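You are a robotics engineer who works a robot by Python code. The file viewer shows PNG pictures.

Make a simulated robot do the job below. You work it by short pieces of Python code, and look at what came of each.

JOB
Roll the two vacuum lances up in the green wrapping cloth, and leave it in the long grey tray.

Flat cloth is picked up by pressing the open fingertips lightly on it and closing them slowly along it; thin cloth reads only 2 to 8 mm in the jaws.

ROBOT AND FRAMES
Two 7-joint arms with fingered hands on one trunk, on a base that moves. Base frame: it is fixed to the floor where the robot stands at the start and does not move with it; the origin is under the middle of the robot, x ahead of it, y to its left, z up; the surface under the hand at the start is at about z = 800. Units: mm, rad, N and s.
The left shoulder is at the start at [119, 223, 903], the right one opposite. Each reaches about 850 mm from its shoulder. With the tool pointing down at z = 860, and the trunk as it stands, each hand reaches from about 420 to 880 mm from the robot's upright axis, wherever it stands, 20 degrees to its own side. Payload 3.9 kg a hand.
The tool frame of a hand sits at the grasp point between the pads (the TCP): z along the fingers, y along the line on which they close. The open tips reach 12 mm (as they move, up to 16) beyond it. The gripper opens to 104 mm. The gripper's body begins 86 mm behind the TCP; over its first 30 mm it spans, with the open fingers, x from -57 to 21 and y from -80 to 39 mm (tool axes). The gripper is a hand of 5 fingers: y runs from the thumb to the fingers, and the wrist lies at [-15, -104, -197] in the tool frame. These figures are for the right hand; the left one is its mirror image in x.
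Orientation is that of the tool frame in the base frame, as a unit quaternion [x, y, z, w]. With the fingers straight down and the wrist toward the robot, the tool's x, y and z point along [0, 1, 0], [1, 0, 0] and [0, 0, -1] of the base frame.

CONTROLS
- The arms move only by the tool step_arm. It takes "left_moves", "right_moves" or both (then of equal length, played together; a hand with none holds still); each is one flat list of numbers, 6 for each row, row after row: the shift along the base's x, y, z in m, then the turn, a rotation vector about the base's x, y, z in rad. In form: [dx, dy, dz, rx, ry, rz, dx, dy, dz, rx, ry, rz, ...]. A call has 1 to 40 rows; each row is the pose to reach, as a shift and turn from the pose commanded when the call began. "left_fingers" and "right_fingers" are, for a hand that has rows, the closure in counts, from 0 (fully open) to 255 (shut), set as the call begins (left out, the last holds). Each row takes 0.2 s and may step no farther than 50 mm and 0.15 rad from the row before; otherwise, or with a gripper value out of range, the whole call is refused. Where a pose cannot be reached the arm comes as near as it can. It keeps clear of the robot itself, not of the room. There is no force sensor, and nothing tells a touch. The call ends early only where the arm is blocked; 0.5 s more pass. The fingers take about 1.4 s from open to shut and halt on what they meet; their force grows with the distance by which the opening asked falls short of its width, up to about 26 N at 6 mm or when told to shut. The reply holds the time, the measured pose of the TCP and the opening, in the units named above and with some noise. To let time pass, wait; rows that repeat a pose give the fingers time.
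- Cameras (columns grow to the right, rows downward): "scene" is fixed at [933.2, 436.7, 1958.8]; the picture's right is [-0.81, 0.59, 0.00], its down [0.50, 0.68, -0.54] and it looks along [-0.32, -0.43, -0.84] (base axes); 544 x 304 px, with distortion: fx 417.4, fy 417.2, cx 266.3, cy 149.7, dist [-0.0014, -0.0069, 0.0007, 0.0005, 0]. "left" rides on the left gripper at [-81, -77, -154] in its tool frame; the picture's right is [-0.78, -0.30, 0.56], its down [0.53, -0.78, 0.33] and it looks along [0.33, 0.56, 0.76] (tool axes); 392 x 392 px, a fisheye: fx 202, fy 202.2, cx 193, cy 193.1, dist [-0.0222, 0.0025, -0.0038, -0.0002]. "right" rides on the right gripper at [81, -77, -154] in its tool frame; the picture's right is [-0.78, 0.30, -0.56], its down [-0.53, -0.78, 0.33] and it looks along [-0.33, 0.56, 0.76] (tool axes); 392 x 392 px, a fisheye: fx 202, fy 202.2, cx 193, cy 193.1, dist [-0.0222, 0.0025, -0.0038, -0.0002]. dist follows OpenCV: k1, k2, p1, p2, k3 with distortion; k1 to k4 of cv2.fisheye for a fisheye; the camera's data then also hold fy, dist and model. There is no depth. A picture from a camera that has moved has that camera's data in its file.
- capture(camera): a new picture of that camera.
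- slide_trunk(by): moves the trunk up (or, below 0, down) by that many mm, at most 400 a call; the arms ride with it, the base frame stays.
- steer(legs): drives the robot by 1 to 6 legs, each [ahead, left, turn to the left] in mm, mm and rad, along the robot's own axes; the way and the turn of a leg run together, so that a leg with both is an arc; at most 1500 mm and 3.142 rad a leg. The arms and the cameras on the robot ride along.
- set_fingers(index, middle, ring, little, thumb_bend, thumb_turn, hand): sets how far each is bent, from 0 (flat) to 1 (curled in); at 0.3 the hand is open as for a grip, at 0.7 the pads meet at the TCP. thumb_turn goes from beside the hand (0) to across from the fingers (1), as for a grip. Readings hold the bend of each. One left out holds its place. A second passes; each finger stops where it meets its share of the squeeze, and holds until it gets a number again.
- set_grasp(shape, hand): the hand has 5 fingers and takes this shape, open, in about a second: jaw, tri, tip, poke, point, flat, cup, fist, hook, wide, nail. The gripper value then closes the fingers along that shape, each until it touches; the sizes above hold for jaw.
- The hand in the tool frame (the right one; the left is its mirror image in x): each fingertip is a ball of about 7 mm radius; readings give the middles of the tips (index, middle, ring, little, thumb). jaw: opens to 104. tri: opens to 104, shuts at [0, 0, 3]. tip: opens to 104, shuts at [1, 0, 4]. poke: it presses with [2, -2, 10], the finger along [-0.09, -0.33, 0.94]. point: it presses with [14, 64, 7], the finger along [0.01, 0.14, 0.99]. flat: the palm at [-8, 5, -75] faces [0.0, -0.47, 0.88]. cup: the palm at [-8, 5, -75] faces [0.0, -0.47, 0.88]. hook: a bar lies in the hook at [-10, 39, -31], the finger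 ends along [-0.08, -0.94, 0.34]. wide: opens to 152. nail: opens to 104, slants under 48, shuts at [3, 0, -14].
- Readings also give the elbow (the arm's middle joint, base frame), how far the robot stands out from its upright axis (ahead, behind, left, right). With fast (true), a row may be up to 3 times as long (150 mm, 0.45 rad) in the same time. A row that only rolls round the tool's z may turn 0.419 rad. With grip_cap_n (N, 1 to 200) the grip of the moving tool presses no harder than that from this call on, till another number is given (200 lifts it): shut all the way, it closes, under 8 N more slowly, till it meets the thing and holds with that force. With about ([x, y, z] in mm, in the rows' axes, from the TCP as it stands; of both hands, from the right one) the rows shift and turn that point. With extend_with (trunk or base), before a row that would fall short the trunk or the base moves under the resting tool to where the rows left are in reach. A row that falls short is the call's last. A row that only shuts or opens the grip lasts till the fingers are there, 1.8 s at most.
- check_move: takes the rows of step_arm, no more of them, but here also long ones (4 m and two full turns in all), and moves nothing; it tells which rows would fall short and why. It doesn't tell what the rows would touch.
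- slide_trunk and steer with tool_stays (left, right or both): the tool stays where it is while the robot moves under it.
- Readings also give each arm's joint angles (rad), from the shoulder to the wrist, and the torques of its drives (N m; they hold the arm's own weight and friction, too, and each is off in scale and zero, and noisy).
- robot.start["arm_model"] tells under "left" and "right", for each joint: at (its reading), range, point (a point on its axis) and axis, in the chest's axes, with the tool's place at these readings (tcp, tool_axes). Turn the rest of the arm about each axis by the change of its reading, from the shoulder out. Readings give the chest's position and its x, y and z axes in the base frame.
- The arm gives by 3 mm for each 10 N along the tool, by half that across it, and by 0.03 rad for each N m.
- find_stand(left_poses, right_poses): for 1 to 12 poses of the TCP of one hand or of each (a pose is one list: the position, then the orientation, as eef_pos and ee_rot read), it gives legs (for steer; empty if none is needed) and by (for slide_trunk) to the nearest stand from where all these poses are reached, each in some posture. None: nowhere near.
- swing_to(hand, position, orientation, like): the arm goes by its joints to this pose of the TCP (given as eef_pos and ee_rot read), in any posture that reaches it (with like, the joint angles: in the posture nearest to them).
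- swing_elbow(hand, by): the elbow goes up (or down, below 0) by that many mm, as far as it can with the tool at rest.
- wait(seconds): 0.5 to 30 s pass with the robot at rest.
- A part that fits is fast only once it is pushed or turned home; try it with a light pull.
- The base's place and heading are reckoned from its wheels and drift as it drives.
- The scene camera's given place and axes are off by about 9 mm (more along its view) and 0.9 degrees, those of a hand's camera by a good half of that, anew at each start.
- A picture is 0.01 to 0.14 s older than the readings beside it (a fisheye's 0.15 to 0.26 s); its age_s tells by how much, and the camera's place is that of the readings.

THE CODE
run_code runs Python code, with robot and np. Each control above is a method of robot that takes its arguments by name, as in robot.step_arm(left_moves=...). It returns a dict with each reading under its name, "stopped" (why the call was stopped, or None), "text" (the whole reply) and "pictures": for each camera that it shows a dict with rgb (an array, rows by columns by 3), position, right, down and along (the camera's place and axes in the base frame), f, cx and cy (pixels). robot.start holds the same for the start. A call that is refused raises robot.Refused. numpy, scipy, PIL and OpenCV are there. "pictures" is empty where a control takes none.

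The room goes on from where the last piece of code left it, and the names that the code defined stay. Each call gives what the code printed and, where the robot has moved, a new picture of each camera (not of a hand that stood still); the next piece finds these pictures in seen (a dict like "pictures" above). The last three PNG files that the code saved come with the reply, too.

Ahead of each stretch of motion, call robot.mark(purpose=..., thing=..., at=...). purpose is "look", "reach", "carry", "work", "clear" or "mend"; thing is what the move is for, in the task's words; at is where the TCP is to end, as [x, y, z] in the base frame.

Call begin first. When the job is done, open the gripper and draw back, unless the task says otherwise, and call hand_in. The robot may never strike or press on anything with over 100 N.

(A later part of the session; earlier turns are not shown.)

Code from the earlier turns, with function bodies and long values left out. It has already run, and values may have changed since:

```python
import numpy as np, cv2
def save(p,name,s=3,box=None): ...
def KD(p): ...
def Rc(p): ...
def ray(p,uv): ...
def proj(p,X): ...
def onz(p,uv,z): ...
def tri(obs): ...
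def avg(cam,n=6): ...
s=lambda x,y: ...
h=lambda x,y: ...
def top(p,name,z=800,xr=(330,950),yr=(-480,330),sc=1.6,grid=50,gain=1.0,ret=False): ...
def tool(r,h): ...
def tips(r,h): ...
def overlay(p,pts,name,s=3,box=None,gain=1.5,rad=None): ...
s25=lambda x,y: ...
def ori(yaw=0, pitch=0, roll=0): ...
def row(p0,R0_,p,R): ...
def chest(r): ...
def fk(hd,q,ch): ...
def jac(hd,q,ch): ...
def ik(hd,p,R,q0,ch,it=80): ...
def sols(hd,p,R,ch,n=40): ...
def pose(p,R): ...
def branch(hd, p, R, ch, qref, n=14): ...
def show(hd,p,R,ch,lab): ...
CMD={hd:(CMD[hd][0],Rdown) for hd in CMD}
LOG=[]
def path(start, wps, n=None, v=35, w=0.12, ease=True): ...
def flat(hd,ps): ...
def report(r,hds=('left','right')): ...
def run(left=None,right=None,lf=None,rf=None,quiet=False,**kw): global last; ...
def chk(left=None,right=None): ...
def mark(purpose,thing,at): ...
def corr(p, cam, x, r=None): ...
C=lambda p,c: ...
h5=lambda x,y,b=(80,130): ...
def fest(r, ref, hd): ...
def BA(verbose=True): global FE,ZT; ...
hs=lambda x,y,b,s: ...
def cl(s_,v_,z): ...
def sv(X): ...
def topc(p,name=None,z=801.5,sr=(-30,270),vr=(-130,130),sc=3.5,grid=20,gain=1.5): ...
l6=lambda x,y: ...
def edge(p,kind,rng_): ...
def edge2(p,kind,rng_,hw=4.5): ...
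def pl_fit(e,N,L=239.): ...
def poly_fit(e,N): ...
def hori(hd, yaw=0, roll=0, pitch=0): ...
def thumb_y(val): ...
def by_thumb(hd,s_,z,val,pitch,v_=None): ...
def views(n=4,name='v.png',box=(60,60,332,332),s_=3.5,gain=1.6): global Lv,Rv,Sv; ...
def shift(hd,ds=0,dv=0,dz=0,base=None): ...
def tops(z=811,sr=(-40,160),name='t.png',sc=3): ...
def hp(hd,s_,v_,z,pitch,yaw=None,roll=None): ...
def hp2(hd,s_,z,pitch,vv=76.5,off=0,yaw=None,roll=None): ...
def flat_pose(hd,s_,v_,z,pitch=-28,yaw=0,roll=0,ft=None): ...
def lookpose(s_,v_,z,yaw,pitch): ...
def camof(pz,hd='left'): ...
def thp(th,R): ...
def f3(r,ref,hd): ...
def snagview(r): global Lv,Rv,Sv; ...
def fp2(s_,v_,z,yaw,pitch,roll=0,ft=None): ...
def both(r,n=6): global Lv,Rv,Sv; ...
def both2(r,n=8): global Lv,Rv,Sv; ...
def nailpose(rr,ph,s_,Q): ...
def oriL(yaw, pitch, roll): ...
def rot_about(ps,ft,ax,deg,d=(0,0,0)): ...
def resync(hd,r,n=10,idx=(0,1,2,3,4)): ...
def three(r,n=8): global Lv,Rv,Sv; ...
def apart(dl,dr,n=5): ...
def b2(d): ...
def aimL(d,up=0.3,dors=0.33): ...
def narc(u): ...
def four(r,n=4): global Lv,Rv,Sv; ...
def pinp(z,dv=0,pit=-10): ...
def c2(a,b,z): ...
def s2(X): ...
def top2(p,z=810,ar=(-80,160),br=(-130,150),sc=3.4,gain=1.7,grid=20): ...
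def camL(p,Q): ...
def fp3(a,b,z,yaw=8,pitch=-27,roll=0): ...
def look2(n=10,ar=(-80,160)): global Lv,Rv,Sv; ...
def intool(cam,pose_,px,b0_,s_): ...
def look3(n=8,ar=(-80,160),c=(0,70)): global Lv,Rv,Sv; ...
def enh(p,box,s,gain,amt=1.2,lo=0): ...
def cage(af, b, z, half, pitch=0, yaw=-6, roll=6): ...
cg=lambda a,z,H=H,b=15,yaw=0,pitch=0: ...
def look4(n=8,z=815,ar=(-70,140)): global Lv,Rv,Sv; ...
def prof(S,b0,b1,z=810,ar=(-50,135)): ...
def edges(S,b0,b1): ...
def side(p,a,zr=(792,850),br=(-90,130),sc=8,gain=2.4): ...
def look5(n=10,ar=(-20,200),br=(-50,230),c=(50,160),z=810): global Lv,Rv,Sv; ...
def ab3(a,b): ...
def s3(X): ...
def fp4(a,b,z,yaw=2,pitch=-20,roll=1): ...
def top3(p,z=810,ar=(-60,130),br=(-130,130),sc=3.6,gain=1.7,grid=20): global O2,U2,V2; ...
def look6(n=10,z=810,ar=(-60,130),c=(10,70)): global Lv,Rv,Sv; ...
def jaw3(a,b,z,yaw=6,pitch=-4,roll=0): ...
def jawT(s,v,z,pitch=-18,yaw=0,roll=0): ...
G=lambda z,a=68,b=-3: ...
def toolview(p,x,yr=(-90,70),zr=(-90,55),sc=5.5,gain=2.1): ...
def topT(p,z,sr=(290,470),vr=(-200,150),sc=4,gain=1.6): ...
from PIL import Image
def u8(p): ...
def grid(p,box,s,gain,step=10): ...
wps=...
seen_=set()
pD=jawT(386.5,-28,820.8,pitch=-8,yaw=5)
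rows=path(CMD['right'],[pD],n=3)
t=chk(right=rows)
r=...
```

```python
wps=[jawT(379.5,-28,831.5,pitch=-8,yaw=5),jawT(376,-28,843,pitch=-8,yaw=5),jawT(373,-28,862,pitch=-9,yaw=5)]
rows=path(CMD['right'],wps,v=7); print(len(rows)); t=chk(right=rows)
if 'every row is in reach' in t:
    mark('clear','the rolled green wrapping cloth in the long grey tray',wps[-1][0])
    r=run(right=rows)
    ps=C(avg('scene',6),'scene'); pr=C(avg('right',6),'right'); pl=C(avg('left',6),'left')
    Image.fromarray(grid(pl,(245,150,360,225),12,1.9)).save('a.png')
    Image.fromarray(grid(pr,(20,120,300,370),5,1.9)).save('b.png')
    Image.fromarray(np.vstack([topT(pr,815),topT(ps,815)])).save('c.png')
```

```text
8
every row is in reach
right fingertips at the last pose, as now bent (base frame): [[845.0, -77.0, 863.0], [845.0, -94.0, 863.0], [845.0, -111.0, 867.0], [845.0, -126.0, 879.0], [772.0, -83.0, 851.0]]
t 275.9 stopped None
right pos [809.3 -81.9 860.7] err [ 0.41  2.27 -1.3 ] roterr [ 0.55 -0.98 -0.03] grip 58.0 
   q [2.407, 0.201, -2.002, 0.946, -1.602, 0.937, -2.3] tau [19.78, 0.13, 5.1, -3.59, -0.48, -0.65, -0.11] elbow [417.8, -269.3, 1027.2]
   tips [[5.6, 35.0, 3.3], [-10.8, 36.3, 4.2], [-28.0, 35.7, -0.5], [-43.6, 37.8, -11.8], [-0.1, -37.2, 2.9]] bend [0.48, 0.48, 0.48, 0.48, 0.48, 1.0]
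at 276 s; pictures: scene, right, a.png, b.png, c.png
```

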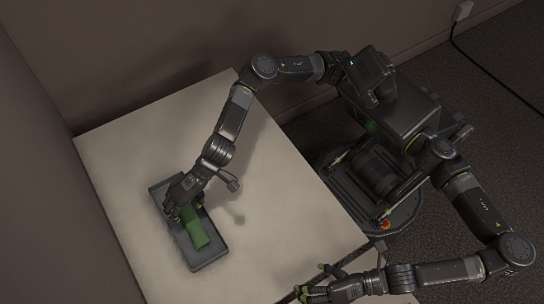

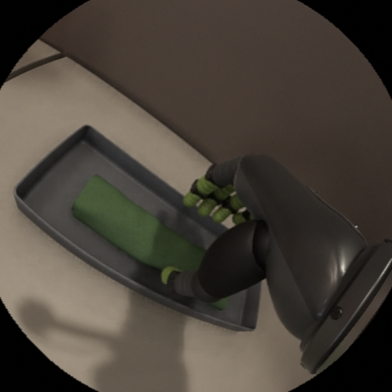

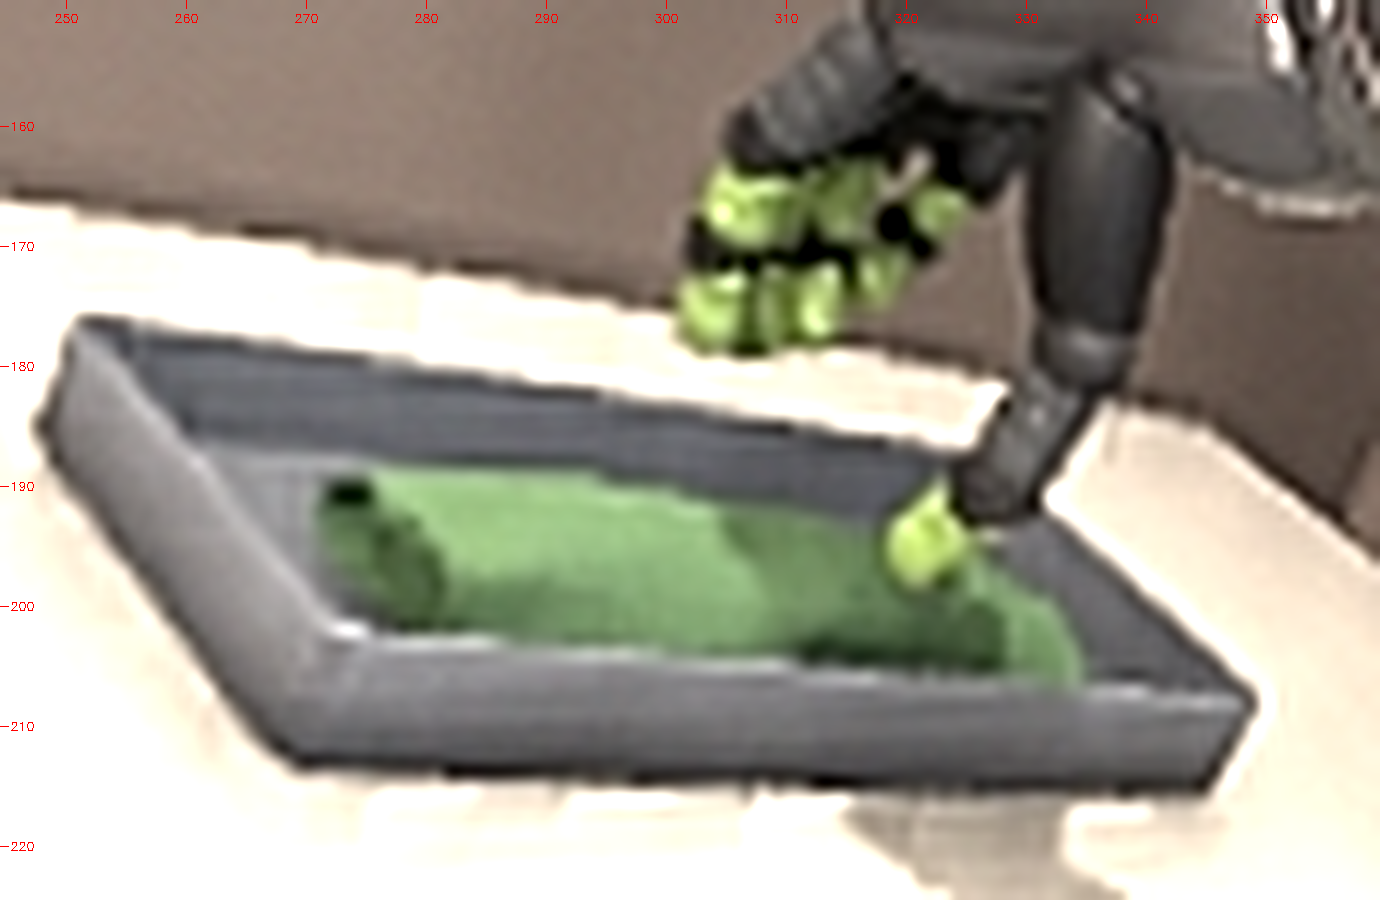

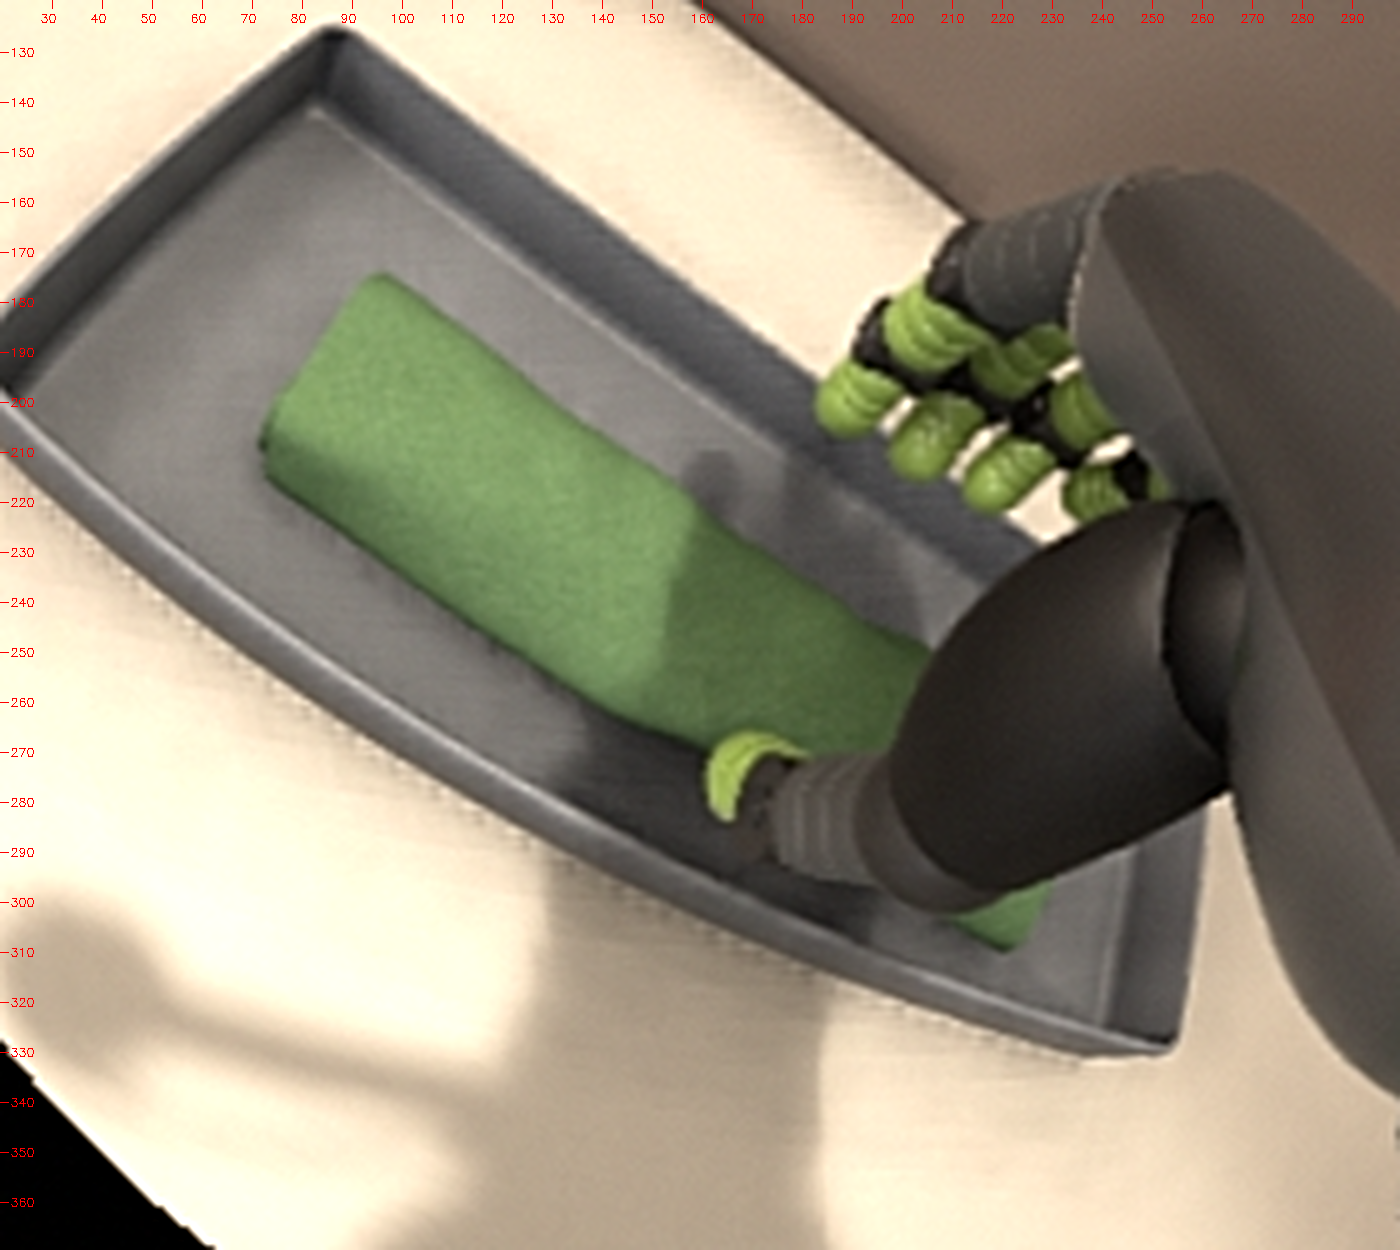

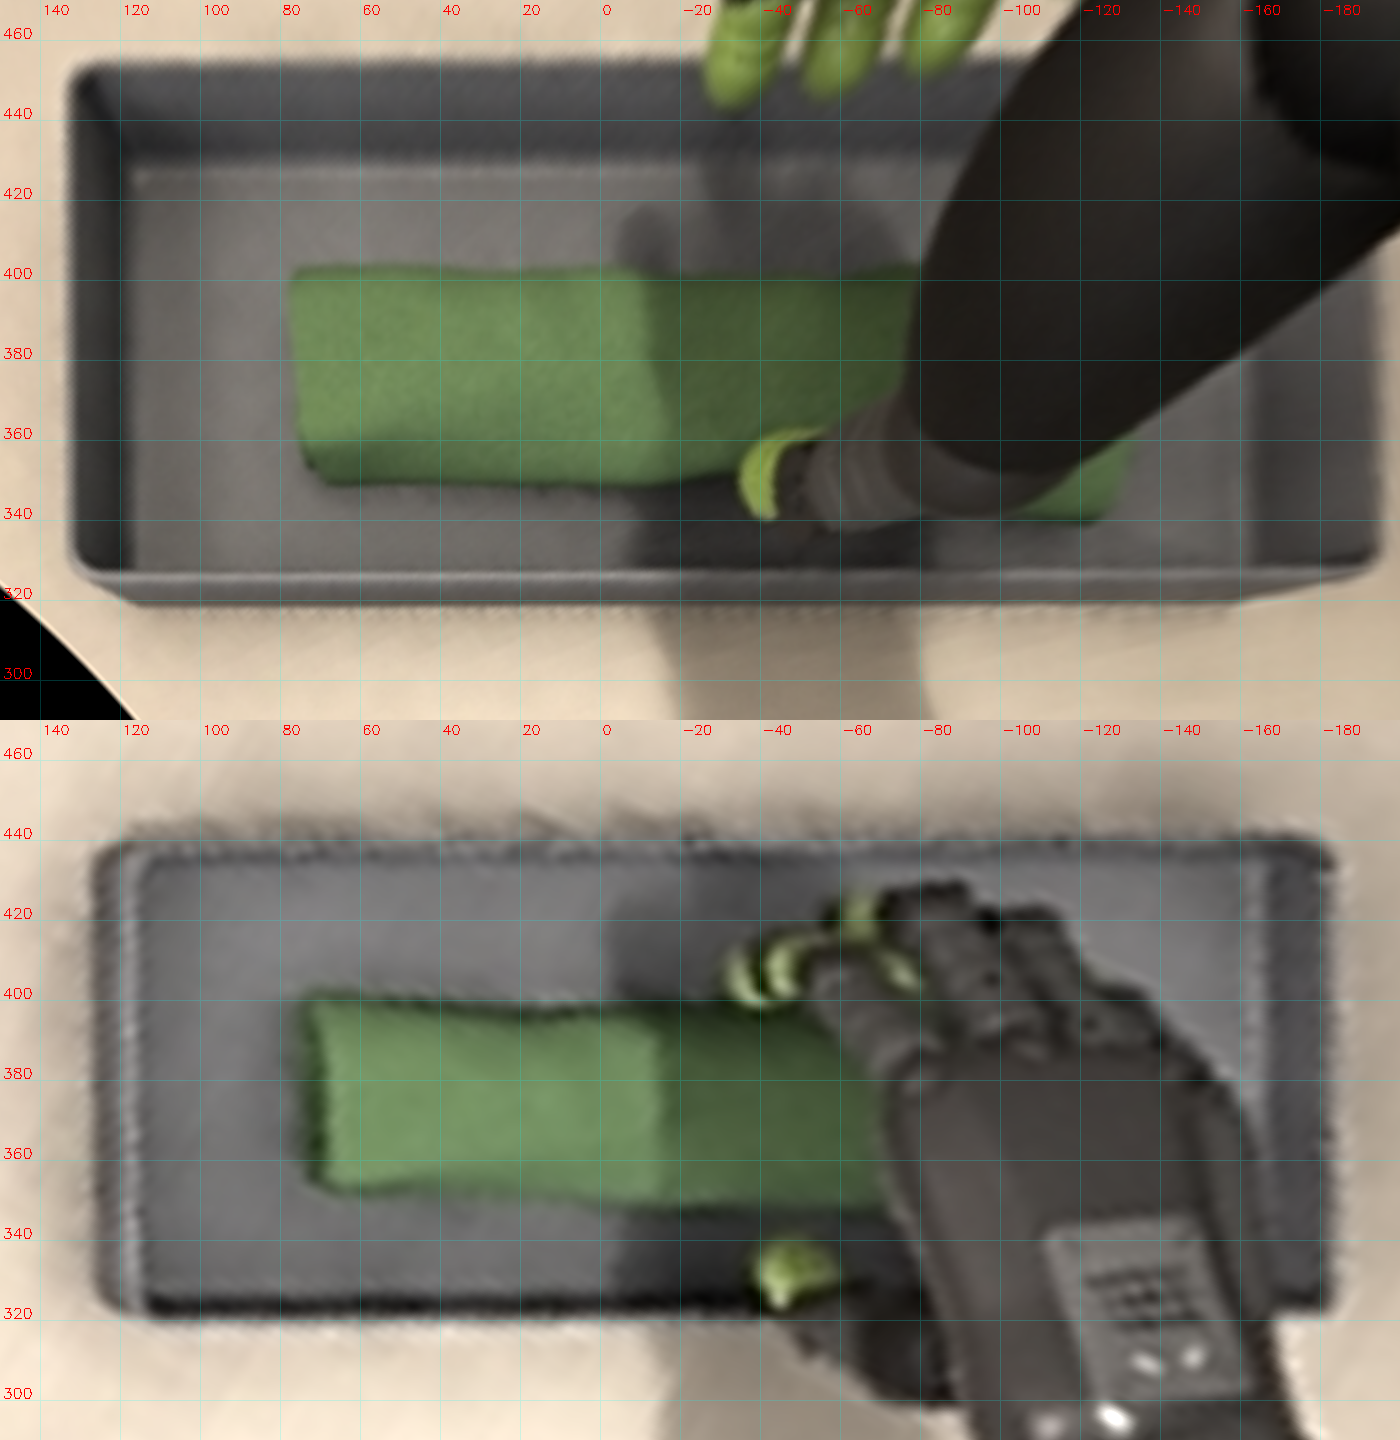

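```python
wps=[jawT(352,-48,897,pitch=-11,yaw=6),jawT(205,-215,935,pitch=-20,yaw=12)]
rows=path(CMD['right'],wps,v=30); print(len(rows),wps[-1][0]); t=chk(right=rows)
if 'every row is in reach' in t:
    mark('clear','the rolled green wrapping cloth in the long grey tray',wps[-1][0])
    r=run(right=rows,rf=0)
    ps=C(avg('scene',8),'scene'); pr=C(avg('right',8),'right'); pl=C(avg('left',8),'left')
    Image.fromarray(u8(ps)).resize((1632,912),Image.LANCZOS).save('a.png')
    uv=proj(pr,np.array([cl(380,-30,815)]))[0]; print(uv)
    x0=int(np.clip(uv[0]-90,0,212)); y0=int(np.clip(uv[1]-70,0,252))
    Image.fromarray(grid(pr,(x0,y0,x0+180,y0+140),8,1.9)).save('b.png')
    Image.fromarray(np.vstack([topT(pr,815),topT(ps,815)])).save('c.png')
```

```text
12 [ 626.18 -256.83  935.  ]
every row is in reach
right fingertips at the last pose, as now bent (base frame): [[660.0, -245.0, 943.0], [663.0, -262.0, 943.0], [663.0, -279.0, 946.0], [663.0, -295.0, 958.0], [593.0, -260.0, 918.0]]
t 278.9 stopped None
right pos [ 626.6 -254.6  932.7] err [ 0.42  2.23 -2.3 ] roterr [ 0.69 -0.62 -0.28] grip 96.1 
   q [2.663, 1.08, -1.826, 1.936, -1.852, 1.051, -2.278] tau [11.62, -5.72, 6.82, -3.01, -0.56, -0.73, -0.11] elbow [257.4, -504.2, 1006.7]
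   tips [[5.6, 58.5, 3.4], [-12.5, 58.2, 4.3], [-28.1, 60.1, 1.1], [-43.8, 56.7, -18.3], [-0.4, -58.9, 1.2]] bend [0.3, 0.31, 0.3, 0.3, 0.35, 0.97]
[102.14 142.49]
at 280 s; pictures: scene, right, a.png, b.png, c.png
```

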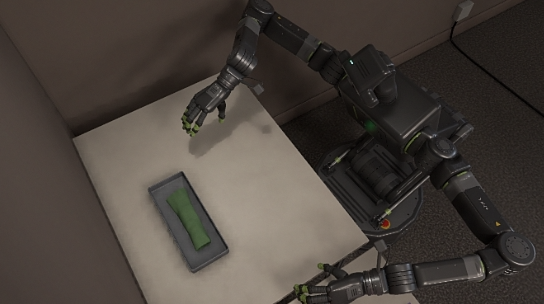

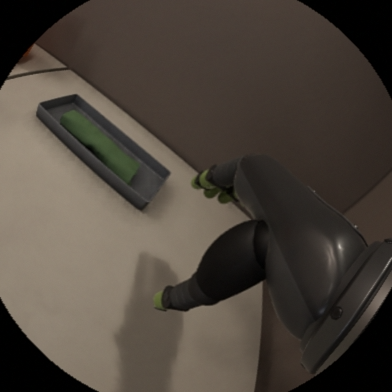

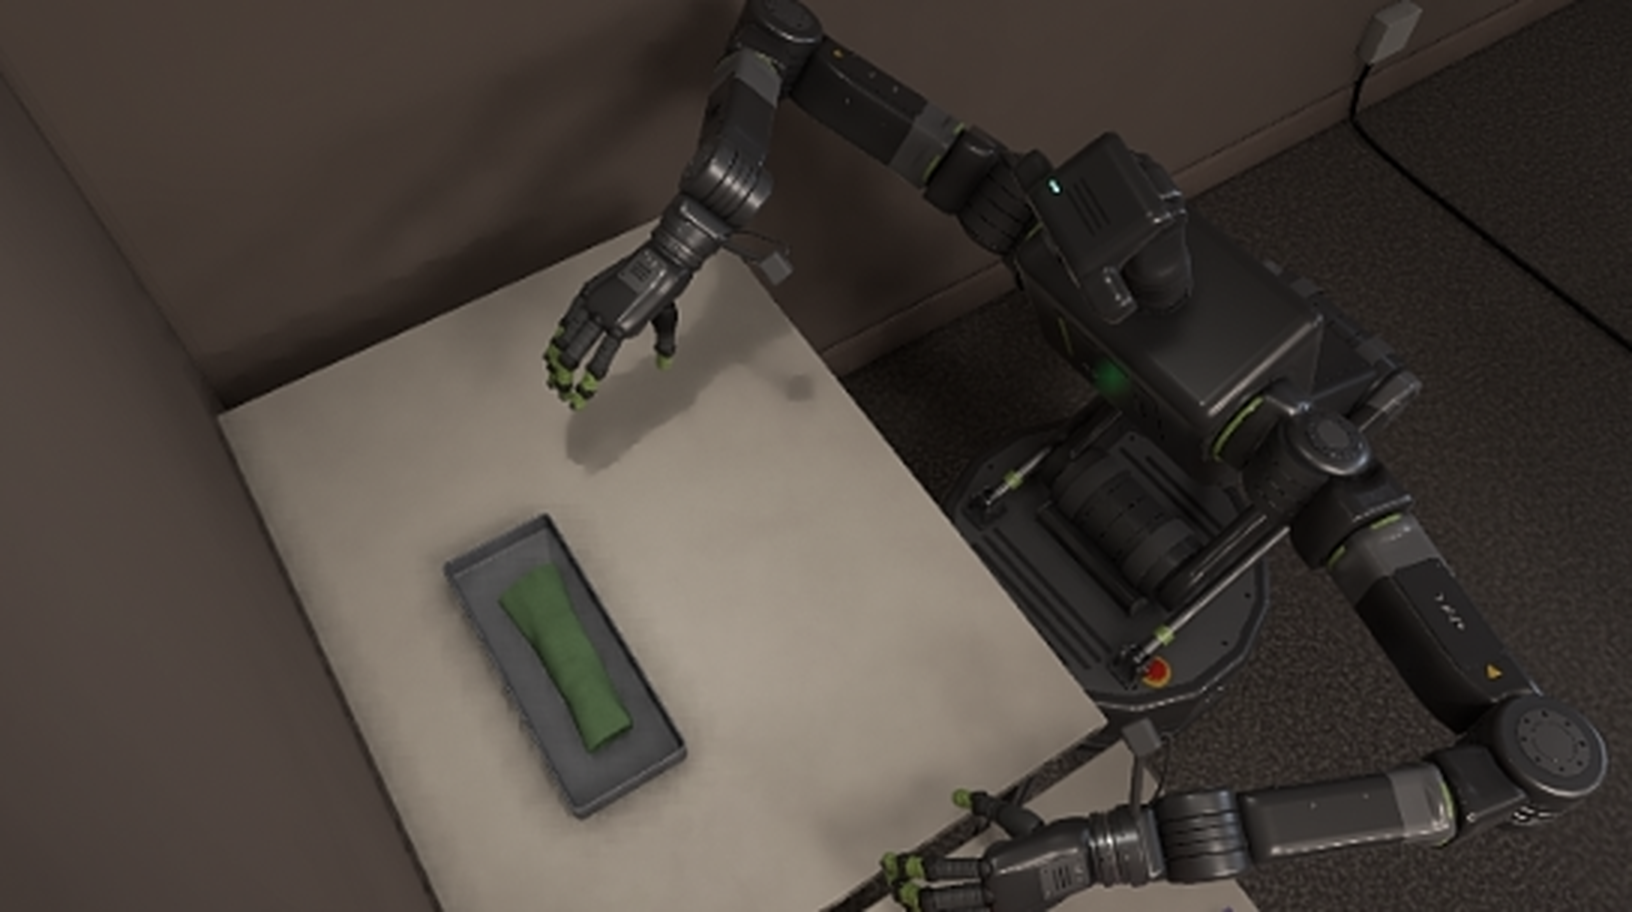

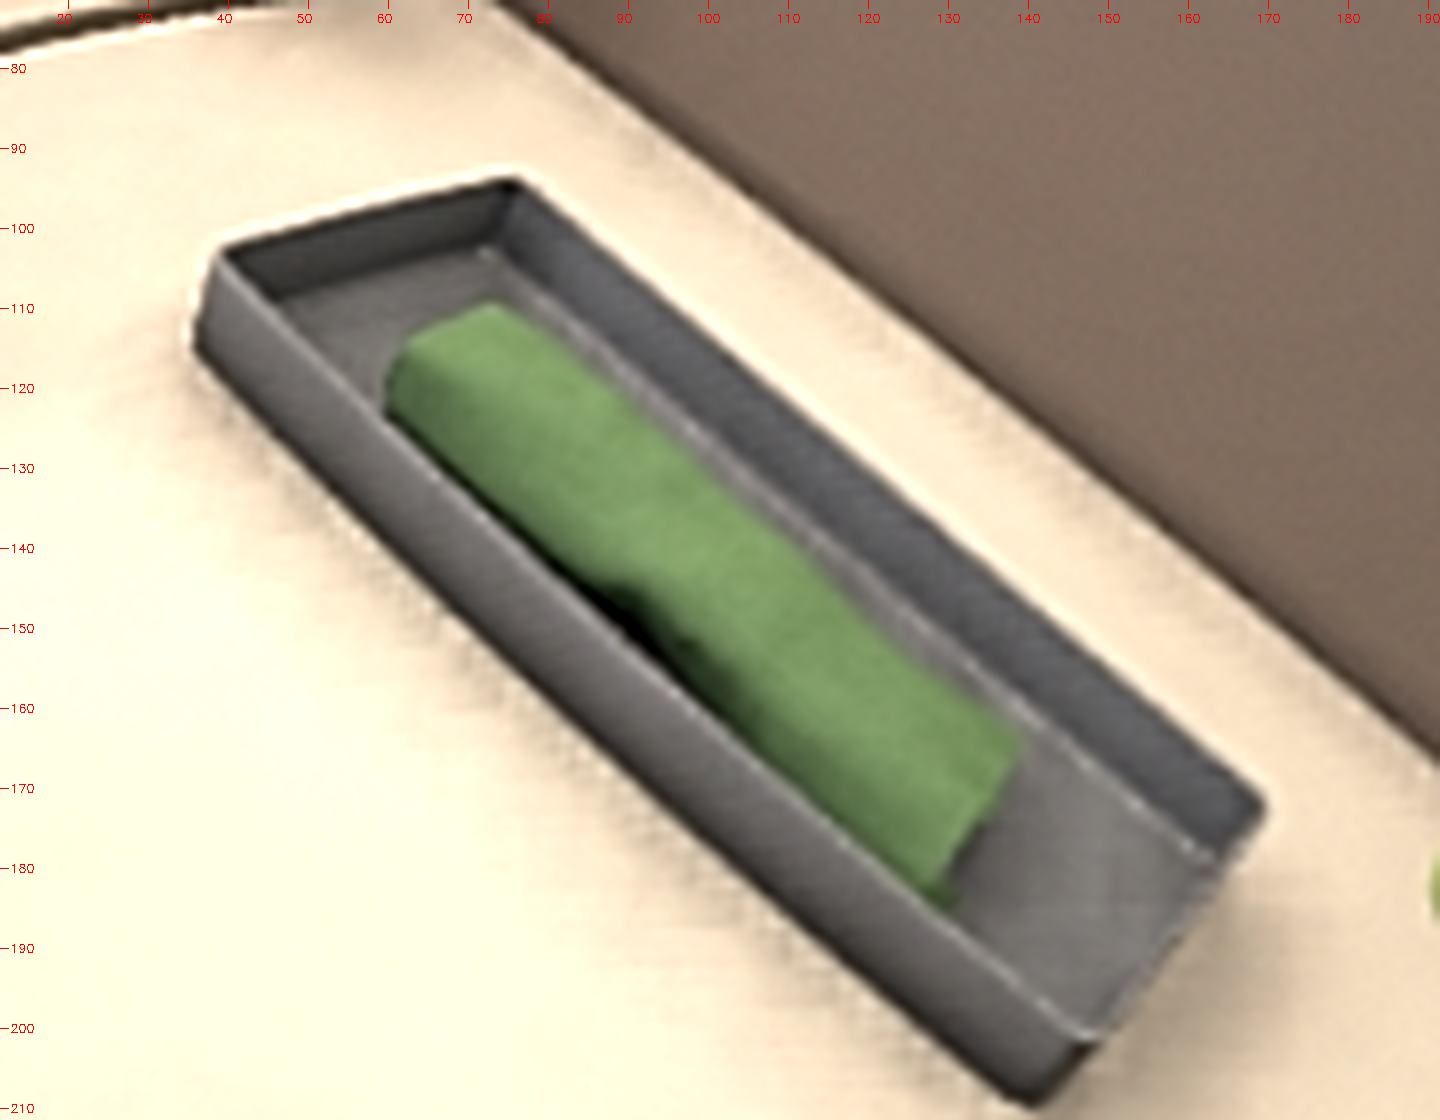

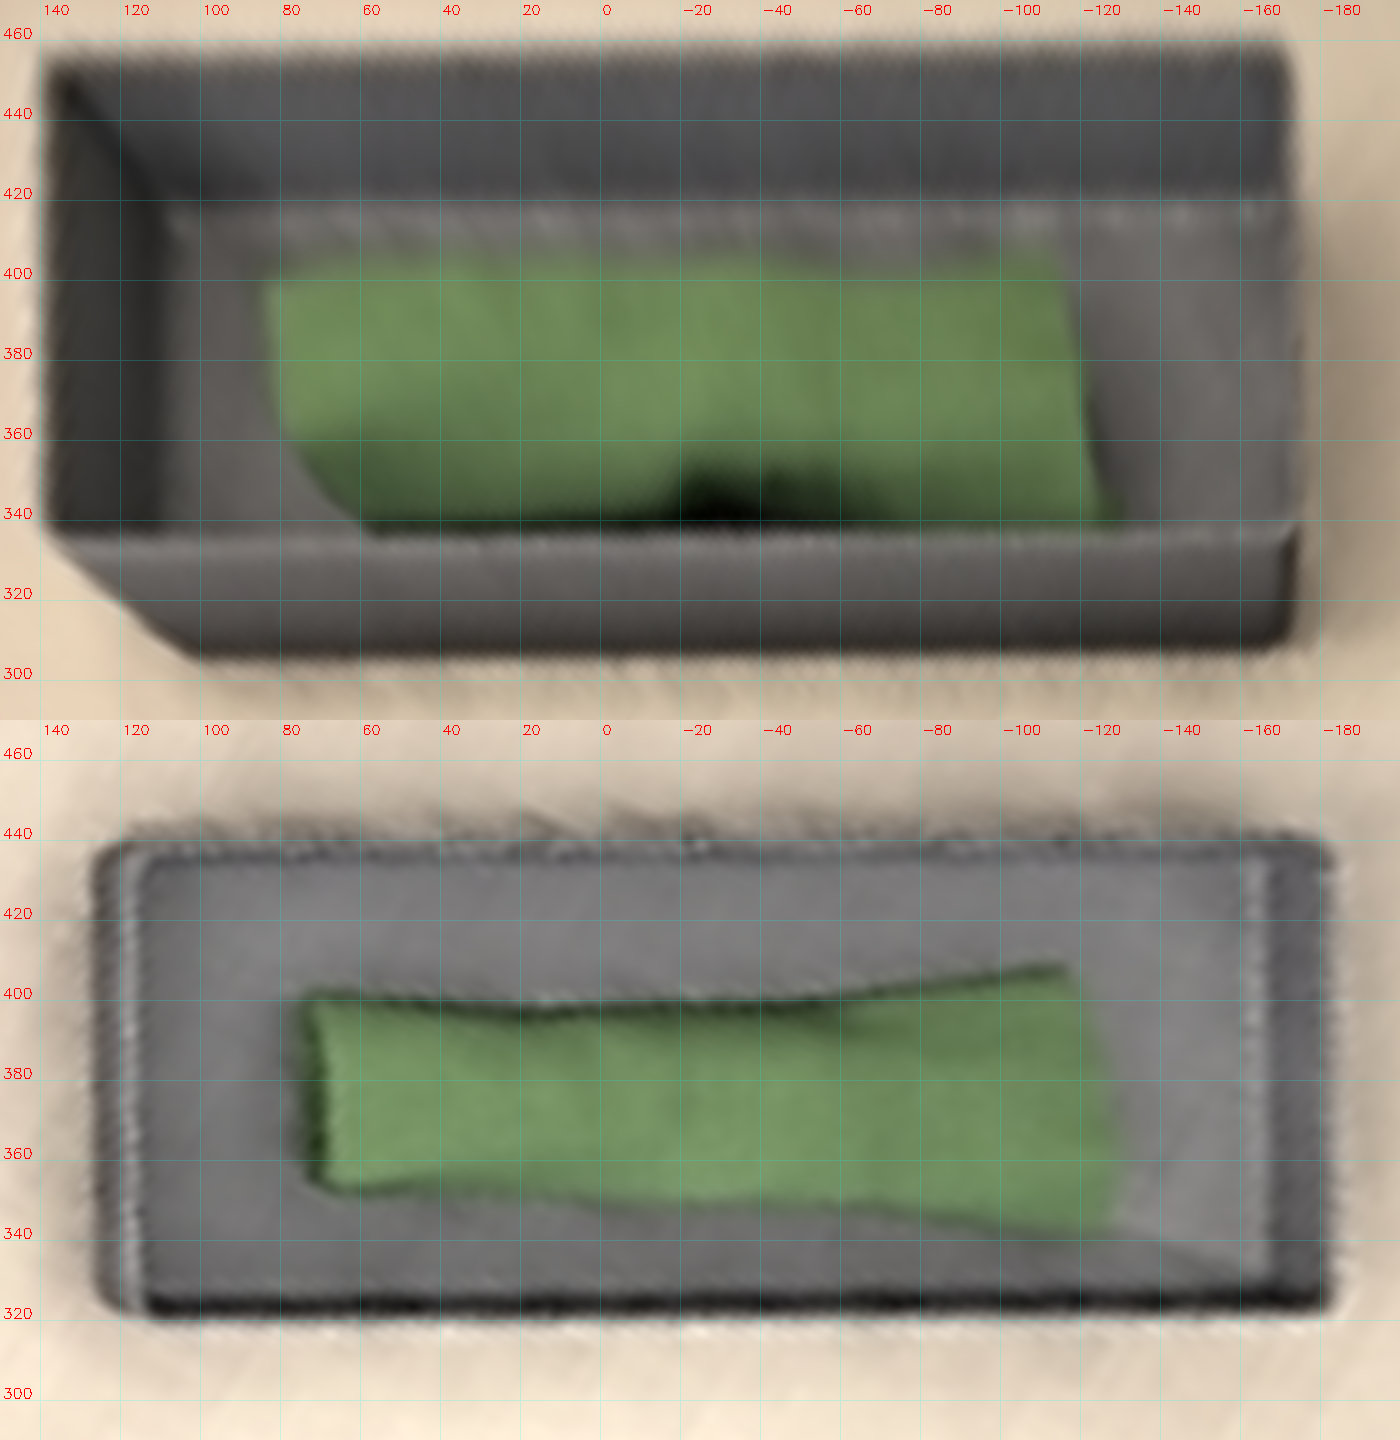

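```python
ps0=ps; pl0=pl
r=robot.wait(seconds=3)
ps=C(avg('scene',8),'scene'); pl=C(avg('left',8),'left')
d=np.abs(ps['rgb']-ps0['rgb'])[165:275,145:230].mean(2); print('change in tray area: mean %.2f max %.1f'%(d.mean(),d.max()))
st=robot.start['pictures']['scene']['rgb']
Image.fromarray(np.vstack([st,u8(ps)])).resize((1360,1520),Image.LANCZOS).save('a.png')
Image.fromarray(grid(pl,(245,160,360,225),12,1.9)).save('b.png')
print('wall foot',[np.round(onz(ps,np.array(uv),0)) for uv in [(290,122),(400,67),(500,20)]] , 'elbow',r['right_elbow'], r['right_grip_width'], r['left_grip_width'], r['right_joint torques'])
```

```text
change in tray area: mean 0.31 max 1.3
wall foot [array([ -60., -623.,    0.]), array([-903., -551.,    0.]), array([-1810.,  -452.,     0.])] elbow [254.4, -503.1, 1006.5] 96.1 87.7 [11.17, -5.44, 7.02, -2.57, -0.67, -0.82, -0.05]
at 287 s; pictures: scene, a.png, b.png
```

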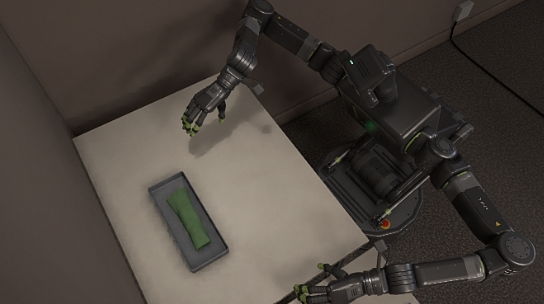

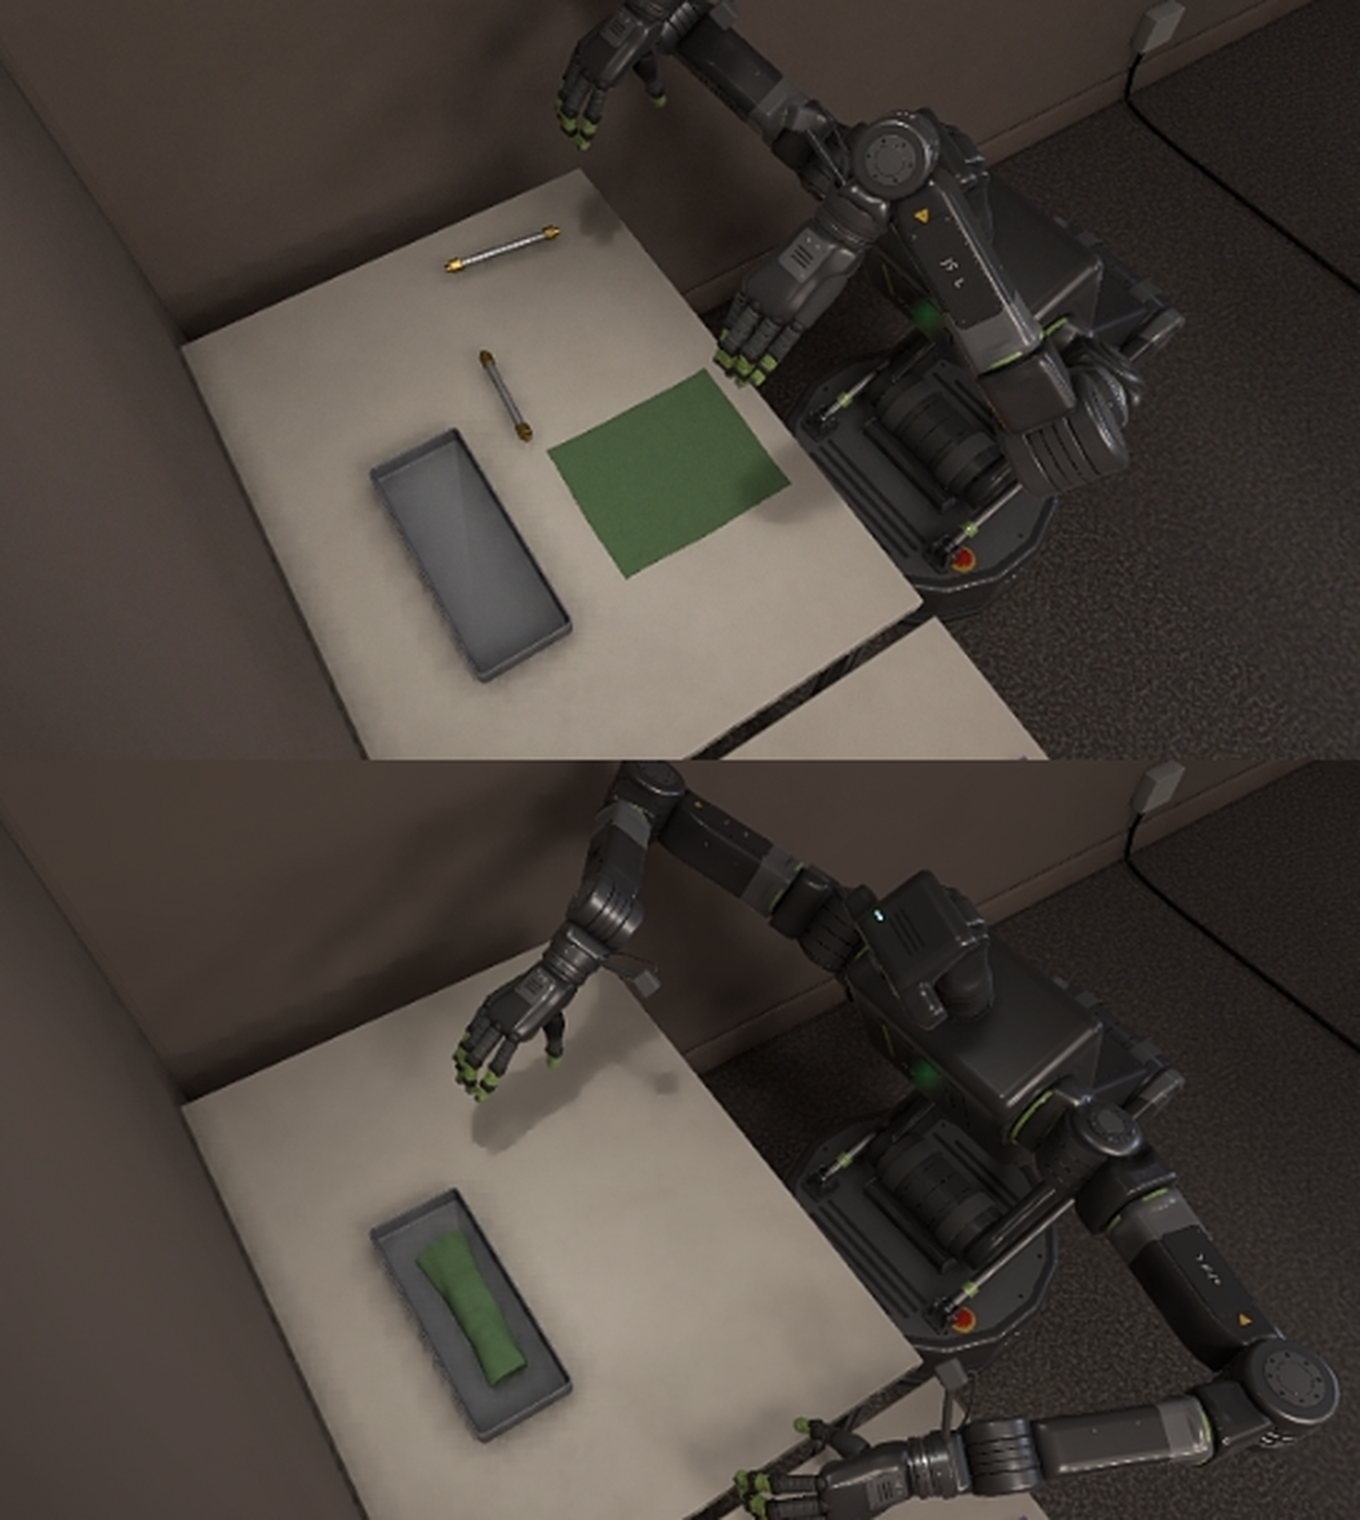

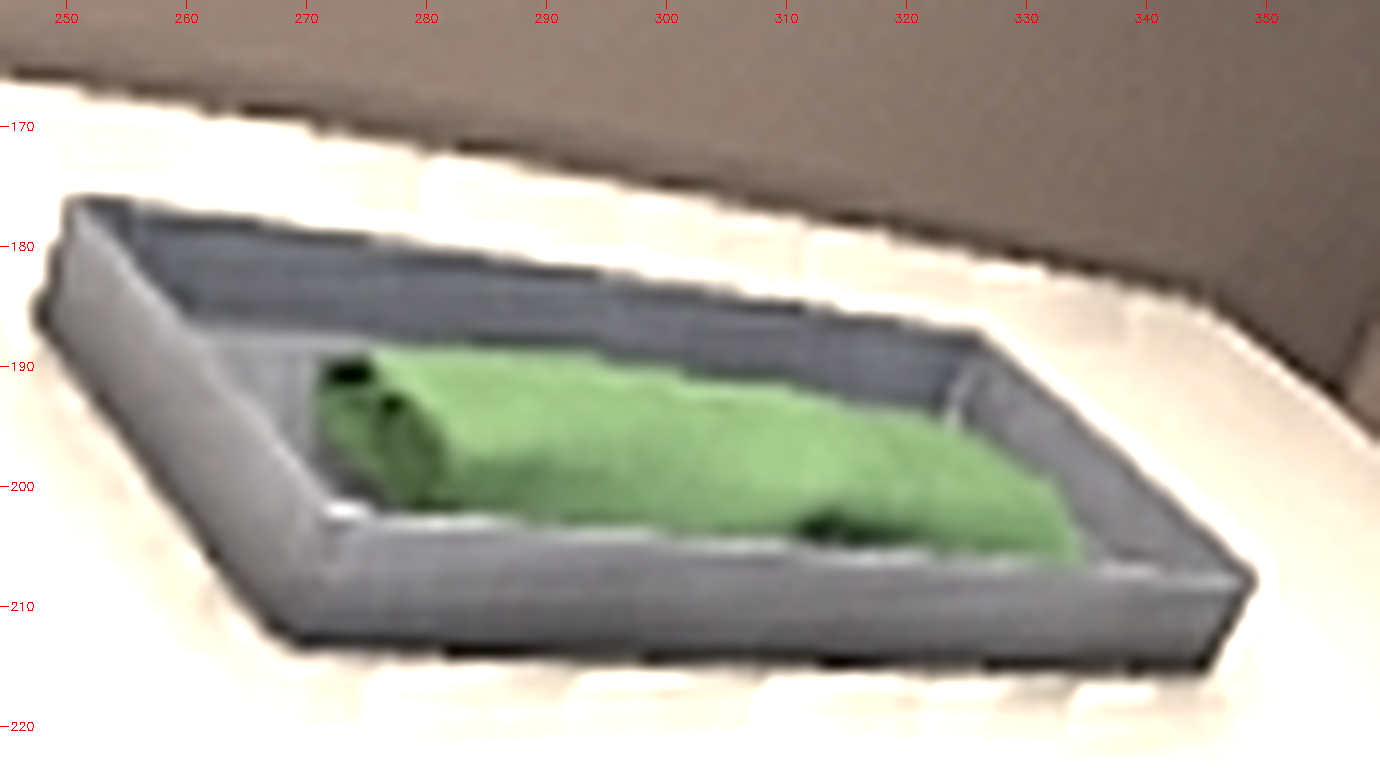

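Request:
hand_in()

```text
Handed in.
```

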